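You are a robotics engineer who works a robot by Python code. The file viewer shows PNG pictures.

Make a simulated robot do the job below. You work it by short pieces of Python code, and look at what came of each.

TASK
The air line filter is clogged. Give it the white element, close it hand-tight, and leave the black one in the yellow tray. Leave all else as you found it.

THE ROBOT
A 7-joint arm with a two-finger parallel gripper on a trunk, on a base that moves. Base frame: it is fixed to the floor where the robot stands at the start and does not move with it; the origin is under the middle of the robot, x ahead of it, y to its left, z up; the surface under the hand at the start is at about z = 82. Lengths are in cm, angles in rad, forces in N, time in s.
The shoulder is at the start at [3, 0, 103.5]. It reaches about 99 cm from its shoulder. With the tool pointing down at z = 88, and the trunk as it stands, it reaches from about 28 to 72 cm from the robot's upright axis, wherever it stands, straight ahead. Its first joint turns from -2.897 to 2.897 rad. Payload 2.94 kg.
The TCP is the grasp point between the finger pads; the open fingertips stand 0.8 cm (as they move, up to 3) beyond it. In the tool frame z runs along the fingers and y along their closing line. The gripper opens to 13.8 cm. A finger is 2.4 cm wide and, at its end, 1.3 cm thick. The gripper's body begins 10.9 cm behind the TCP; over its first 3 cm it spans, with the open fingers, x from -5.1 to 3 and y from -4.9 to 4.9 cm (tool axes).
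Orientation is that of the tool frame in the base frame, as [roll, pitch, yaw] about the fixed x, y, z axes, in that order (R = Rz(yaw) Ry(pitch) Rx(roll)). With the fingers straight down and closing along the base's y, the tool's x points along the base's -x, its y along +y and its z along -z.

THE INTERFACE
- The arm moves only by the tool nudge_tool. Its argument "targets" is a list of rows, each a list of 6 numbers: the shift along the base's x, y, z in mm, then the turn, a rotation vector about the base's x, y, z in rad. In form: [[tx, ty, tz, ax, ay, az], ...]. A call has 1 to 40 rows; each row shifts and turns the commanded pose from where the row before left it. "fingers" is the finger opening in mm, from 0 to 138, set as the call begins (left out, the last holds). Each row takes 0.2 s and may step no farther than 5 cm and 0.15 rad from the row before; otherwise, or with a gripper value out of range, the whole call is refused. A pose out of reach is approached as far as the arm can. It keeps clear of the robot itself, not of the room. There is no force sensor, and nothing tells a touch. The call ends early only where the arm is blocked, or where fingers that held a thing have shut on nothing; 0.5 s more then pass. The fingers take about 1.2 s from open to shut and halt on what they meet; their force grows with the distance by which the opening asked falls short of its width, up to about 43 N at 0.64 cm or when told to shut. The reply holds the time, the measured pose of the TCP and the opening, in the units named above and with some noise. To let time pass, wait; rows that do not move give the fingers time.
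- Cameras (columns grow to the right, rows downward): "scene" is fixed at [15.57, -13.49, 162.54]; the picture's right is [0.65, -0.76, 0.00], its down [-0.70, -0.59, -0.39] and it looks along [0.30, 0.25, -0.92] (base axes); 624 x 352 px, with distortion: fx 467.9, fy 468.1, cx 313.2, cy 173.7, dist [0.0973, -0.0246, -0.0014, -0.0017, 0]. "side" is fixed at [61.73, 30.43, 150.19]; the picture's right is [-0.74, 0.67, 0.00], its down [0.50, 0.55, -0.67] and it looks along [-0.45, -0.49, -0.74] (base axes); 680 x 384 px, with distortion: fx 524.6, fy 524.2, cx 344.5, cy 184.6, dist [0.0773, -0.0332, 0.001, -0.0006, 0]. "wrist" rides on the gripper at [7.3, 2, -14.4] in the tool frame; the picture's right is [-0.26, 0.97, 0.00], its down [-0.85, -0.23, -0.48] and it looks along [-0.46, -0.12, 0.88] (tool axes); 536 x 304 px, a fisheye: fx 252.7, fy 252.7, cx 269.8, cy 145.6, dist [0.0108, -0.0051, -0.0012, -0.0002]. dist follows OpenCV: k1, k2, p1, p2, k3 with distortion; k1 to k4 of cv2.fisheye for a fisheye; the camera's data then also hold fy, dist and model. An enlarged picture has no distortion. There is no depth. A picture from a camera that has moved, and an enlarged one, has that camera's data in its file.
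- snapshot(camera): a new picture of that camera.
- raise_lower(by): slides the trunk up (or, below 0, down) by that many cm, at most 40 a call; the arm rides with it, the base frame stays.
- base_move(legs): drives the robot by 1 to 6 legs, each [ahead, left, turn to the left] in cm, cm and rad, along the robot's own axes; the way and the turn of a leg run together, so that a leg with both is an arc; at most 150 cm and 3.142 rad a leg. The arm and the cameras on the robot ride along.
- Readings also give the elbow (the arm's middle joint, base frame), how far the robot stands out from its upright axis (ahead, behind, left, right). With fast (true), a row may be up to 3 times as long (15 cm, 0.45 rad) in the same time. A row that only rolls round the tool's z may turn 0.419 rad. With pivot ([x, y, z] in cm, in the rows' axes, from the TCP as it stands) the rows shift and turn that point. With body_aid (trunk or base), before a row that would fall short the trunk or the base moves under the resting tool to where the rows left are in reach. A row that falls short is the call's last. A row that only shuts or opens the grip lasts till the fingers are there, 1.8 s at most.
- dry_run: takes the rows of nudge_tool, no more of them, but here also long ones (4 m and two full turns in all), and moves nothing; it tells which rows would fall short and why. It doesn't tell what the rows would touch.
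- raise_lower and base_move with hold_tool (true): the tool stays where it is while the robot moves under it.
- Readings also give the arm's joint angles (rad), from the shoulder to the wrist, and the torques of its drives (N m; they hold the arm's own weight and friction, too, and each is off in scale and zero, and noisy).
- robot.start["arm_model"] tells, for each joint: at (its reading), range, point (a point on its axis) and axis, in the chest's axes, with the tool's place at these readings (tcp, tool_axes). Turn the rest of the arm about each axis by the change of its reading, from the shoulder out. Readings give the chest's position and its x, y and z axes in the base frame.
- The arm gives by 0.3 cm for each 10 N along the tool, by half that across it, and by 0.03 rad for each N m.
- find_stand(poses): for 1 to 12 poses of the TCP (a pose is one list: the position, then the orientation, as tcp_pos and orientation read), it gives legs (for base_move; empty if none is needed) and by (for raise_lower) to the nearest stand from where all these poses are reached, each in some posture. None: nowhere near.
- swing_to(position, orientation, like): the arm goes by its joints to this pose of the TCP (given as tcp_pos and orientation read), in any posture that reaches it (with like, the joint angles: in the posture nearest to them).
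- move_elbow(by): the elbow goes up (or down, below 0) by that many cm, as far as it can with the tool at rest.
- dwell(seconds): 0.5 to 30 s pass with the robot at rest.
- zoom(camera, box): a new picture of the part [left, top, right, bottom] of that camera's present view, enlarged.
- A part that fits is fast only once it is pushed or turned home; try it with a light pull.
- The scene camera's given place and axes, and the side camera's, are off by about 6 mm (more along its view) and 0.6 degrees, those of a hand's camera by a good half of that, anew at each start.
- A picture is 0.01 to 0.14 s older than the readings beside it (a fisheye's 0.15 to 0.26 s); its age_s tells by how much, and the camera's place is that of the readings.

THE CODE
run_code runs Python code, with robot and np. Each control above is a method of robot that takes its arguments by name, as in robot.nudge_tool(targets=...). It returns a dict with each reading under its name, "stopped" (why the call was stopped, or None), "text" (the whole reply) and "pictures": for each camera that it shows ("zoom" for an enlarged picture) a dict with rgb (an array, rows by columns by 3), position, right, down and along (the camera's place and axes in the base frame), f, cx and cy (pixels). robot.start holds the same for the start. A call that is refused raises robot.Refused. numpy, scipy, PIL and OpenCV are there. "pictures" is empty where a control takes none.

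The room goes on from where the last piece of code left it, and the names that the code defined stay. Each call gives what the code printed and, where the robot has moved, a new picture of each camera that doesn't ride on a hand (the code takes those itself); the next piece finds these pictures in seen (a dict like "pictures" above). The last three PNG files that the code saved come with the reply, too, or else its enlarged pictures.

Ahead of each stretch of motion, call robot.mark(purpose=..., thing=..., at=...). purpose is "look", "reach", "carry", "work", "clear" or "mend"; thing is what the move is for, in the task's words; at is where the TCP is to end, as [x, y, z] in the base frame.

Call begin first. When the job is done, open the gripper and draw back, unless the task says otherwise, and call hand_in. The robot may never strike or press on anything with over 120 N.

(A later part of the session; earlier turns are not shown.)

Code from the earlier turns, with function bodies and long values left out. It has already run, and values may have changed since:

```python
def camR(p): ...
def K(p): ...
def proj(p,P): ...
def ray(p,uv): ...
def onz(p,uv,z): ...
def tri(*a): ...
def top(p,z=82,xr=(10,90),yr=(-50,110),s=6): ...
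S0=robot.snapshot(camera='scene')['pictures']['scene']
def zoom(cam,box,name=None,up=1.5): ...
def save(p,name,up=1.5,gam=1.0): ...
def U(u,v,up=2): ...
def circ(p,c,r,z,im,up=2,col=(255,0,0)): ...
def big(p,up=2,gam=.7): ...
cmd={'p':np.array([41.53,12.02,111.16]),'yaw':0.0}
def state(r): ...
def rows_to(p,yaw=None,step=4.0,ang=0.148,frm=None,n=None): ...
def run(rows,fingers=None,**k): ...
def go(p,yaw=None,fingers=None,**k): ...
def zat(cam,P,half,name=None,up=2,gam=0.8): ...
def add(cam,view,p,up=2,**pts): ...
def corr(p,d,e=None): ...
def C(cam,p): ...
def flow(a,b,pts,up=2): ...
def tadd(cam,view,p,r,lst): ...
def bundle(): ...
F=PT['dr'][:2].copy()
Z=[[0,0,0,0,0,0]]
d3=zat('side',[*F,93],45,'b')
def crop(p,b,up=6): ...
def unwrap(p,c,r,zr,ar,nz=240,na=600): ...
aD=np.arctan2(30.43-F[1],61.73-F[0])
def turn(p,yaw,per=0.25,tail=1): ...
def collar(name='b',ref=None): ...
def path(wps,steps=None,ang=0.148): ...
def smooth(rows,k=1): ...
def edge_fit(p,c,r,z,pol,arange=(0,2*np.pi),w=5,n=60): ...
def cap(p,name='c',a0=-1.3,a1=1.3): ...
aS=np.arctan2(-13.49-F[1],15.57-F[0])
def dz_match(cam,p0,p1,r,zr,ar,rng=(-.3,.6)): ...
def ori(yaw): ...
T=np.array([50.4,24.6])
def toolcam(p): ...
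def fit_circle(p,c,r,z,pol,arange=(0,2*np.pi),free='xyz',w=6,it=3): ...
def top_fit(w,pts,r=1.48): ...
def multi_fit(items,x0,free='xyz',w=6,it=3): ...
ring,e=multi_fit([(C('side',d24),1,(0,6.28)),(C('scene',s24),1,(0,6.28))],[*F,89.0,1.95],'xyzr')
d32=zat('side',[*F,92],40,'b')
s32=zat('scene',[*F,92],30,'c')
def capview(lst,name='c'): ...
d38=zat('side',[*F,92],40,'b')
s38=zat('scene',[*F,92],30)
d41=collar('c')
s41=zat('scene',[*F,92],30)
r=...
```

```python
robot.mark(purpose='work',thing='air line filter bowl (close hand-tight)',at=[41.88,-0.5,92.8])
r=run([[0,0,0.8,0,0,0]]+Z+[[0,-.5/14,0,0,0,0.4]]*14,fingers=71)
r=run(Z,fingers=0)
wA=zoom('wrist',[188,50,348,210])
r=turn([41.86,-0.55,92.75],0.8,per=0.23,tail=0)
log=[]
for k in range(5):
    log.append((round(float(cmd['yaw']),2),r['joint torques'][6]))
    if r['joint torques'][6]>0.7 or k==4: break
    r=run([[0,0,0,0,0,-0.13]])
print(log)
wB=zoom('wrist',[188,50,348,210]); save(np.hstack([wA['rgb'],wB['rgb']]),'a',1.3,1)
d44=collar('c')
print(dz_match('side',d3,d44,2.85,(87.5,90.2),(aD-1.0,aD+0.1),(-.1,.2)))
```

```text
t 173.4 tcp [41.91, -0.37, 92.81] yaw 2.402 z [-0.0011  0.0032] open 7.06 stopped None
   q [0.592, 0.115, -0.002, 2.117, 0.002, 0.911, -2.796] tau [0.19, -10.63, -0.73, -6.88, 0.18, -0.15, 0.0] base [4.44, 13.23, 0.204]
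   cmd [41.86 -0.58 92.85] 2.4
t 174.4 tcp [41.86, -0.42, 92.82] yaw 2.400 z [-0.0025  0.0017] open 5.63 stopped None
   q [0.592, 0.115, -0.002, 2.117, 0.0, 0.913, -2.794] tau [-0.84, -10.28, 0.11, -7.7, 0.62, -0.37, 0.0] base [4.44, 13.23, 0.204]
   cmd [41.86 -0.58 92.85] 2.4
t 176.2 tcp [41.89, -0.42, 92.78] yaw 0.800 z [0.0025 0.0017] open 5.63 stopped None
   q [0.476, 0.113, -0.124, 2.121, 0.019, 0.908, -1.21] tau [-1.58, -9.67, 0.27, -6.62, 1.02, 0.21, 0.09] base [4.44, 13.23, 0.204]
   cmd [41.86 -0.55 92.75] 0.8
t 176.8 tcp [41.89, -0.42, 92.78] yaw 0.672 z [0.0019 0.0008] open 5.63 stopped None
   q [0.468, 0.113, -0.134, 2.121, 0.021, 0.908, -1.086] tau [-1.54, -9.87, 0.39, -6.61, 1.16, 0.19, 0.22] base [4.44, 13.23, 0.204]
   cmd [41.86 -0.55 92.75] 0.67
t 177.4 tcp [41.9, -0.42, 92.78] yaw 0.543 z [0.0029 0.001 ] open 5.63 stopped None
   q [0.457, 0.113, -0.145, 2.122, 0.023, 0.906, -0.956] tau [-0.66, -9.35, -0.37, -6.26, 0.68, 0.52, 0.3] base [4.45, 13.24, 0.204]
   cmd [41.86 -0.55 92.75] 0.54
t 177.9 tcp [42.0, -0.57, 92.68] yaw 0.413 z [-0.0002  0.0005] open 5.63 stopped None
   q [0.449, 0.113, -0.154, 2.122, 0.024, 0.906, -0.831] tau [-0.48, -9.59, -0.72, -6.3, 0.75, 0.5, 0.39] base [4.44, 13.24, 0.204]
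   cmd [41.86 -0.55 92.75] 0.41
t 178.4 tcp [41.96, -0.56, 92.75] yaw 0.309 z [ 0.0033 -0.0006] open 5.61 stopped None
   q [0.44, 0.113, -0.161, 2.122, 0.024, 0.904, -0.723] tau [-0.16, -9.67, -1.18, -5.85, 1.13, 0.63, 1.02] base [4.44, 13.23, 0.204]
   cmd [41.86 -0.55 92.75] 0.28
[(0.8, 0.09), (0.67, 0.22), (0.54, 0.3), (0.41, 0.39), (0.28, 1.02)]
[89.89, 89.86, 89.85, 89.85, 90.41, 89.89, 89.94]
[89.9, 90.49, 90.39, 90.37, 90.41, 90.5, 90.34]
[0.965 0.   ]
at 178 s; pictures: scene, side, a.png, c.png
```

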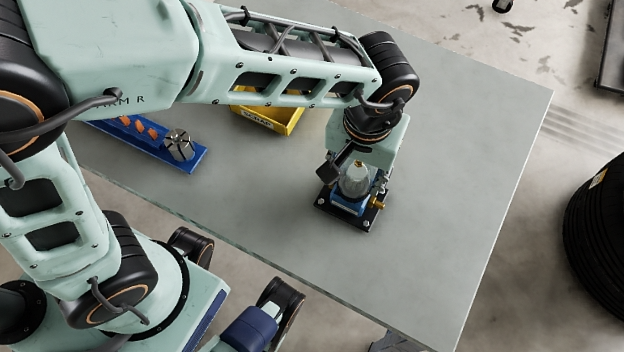

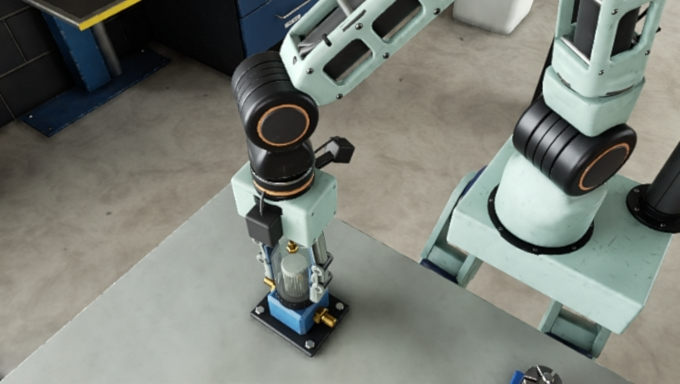

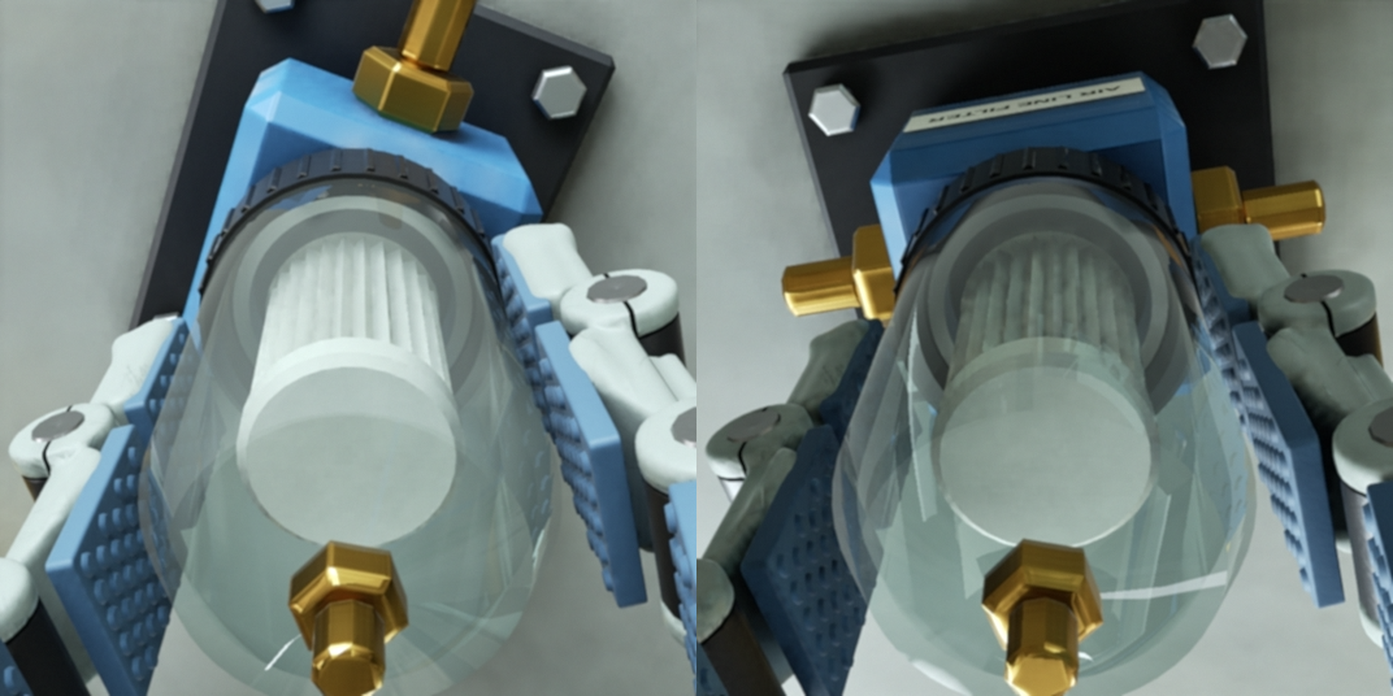

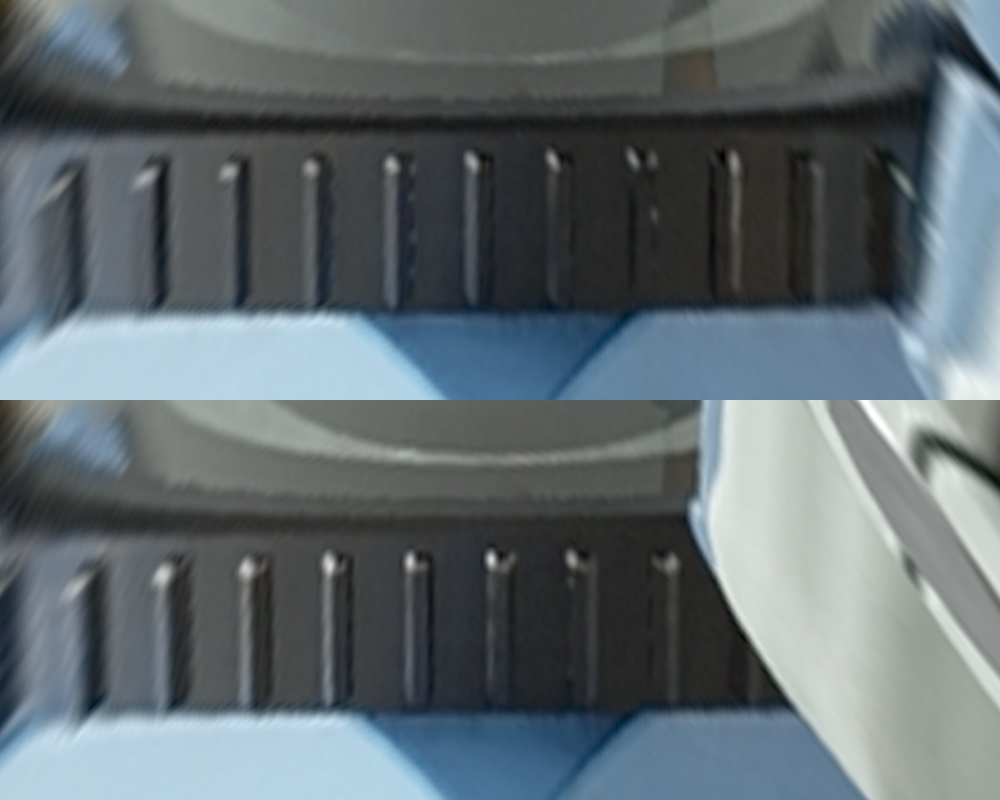

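```python
ims=[]
for cam,a0,pair in (('side',aD,(d32,d38)),('scene',aS,(s32,s38))):
    for q in pair:
        im=unwrap(C(cam,q),ring[:2],1.55,(89,94),(a0-1.2,a0+1.2),170,1200)[0].copy(); im[::4,::100]=(255,0,0); ims.append(im)
save(np.vstack(ims),'a',1,2.2)
robot.mark(purpose='clear',thing='air line filter bowl',at=[41.86,-0.55,112])
r=run([[0,0,1,0,0,0.02]]+Z*2,fingers=100)
r=run(smooth(path([[41.86,-0.55,104],[41.86,-0.55,113]],[2.8,3]))+Z)
d45=collar('c'); save(d45,'b',2,.8)
print(dz_match('side',d3,d45,2.85,(87.5,90.2),(aD-1.0,aD+0.8),(-.1,.2)))
```

```text
t 179.4 tcp [41.89, -0.35, 92.94] yaw 0.297 z [-0.001   0.0034] open 10.03 stopped None
   q [0.44, 0.115, -0.162, 2.121, 0.026, 0.911, -0.716] tau [0.35, -9.32, -0.76, -7.21, 0.13, -0.01, 0.03] base [4.44, 13.24, 0.204]
   cmd [41.86 -0.55 92.85] 0.3
t 181.5 tcp [41.78, -0.16, 112.84] yaw 0.300 z [-0.0008  0.0025] open 10.03 stopped None
   q [0.421, -0.042, -0.162, 1.698, -0.005, 1.487, -0.681] tau [0.19, -8.08, -0.66, -8.03, 0.11, -0.09, 0.01] base [4.44, 13.23, 0.204]
   cmd [ 41.86  -0.55 113.  ] 0.3
[89.89, 89.86, 89.85, 89.85, 90.41, 89.89, 89.94]
[89.9, 90.5, 90.39, 90.37, 90.41, 90.52, 89.95]
[0.974 0.   ]
at 182 s; pictures: scene, side, a.png, c.png, b.png
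```

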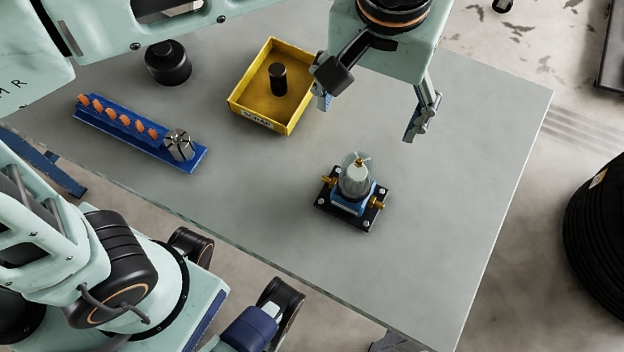

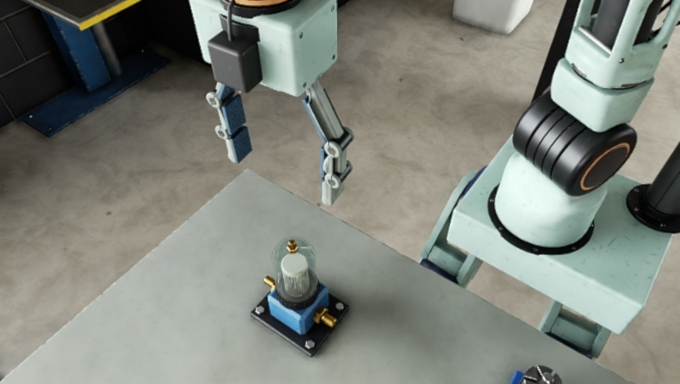

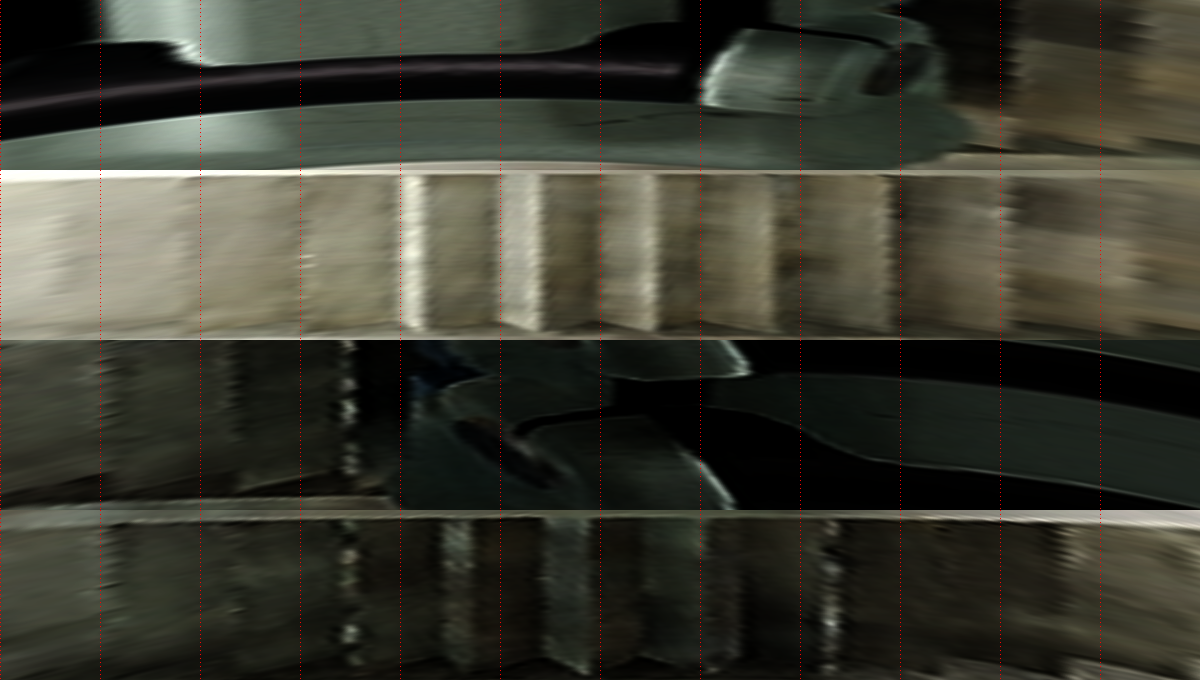

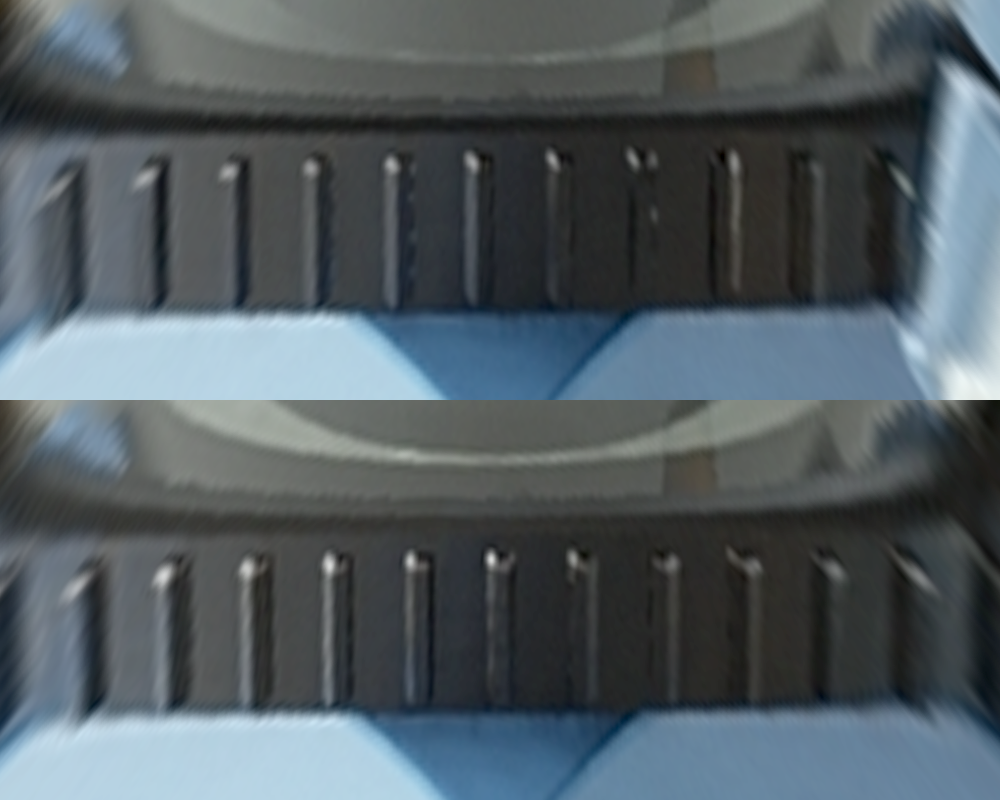

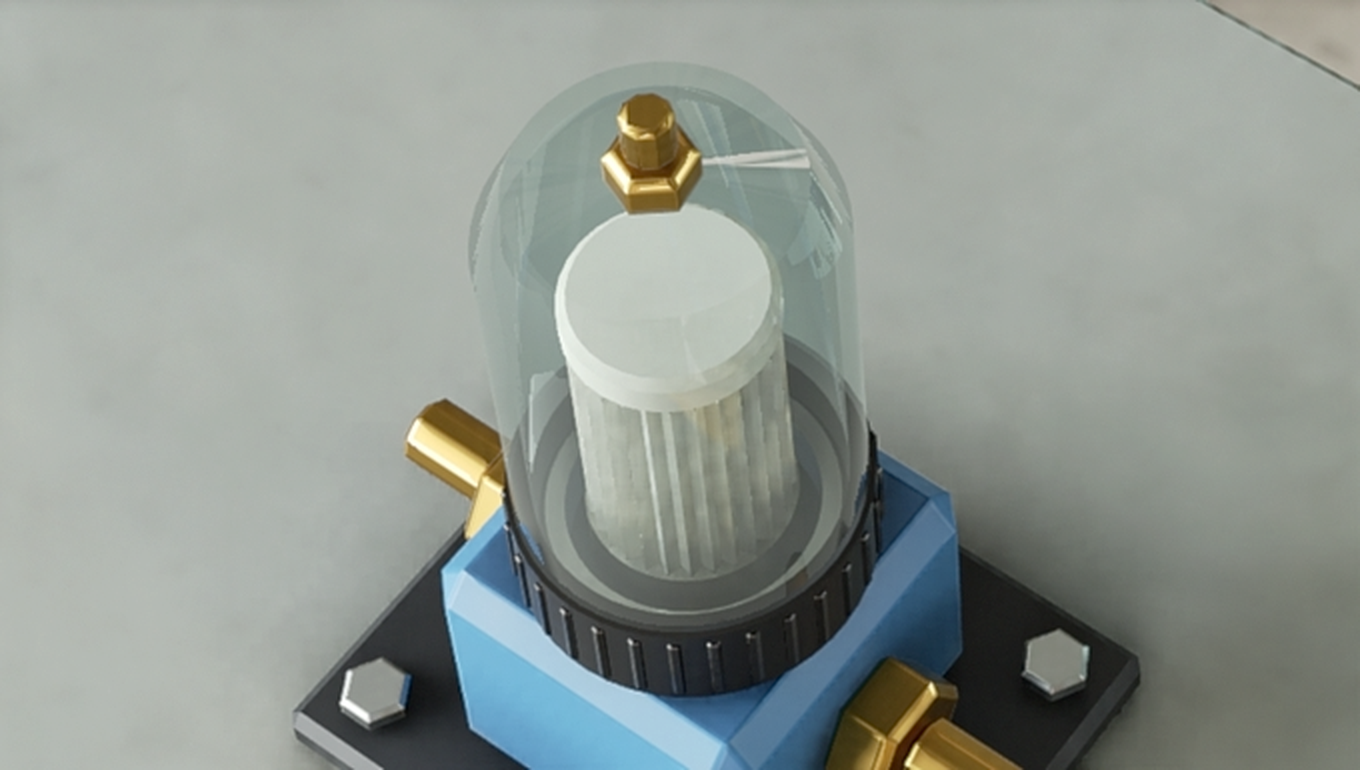

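```python
S9=robot.snapshot(camera='scene')['pictures']['scene']
save(np.vstack([S0['rgb'],S9['rgb']]),'a',1.6)
zat('scene',[*T,86],56,'b')
```

```text
at 182 s; pictures: a.png, b.png
```

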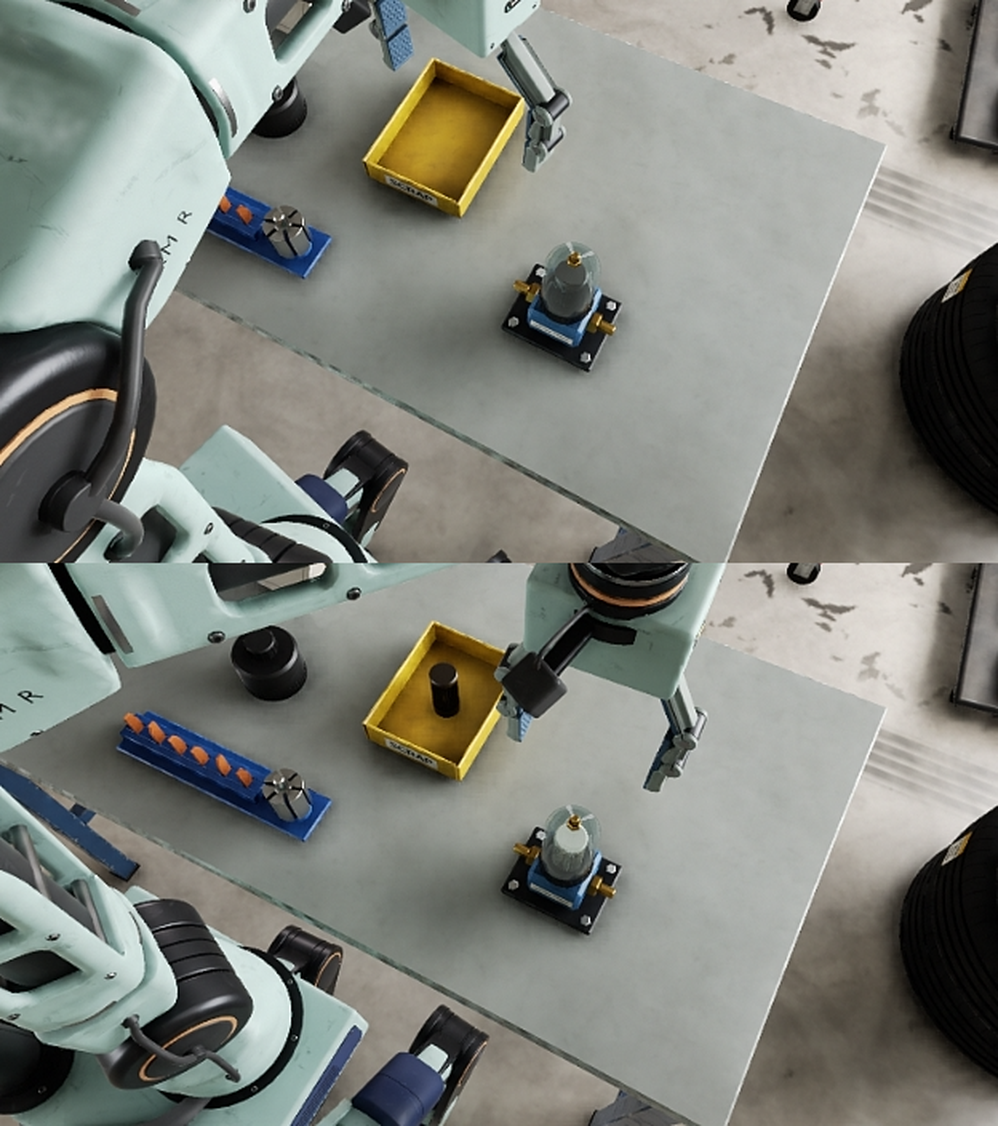

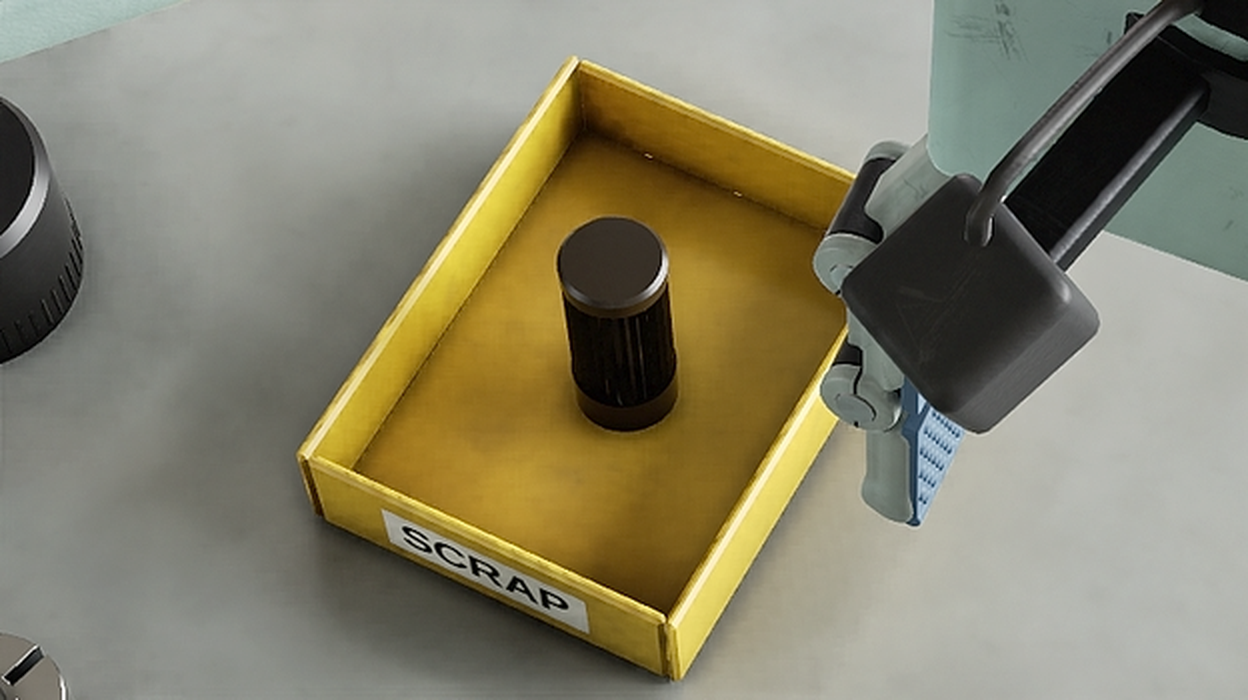

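Request:
hand_in()

```text
Handed in.
```

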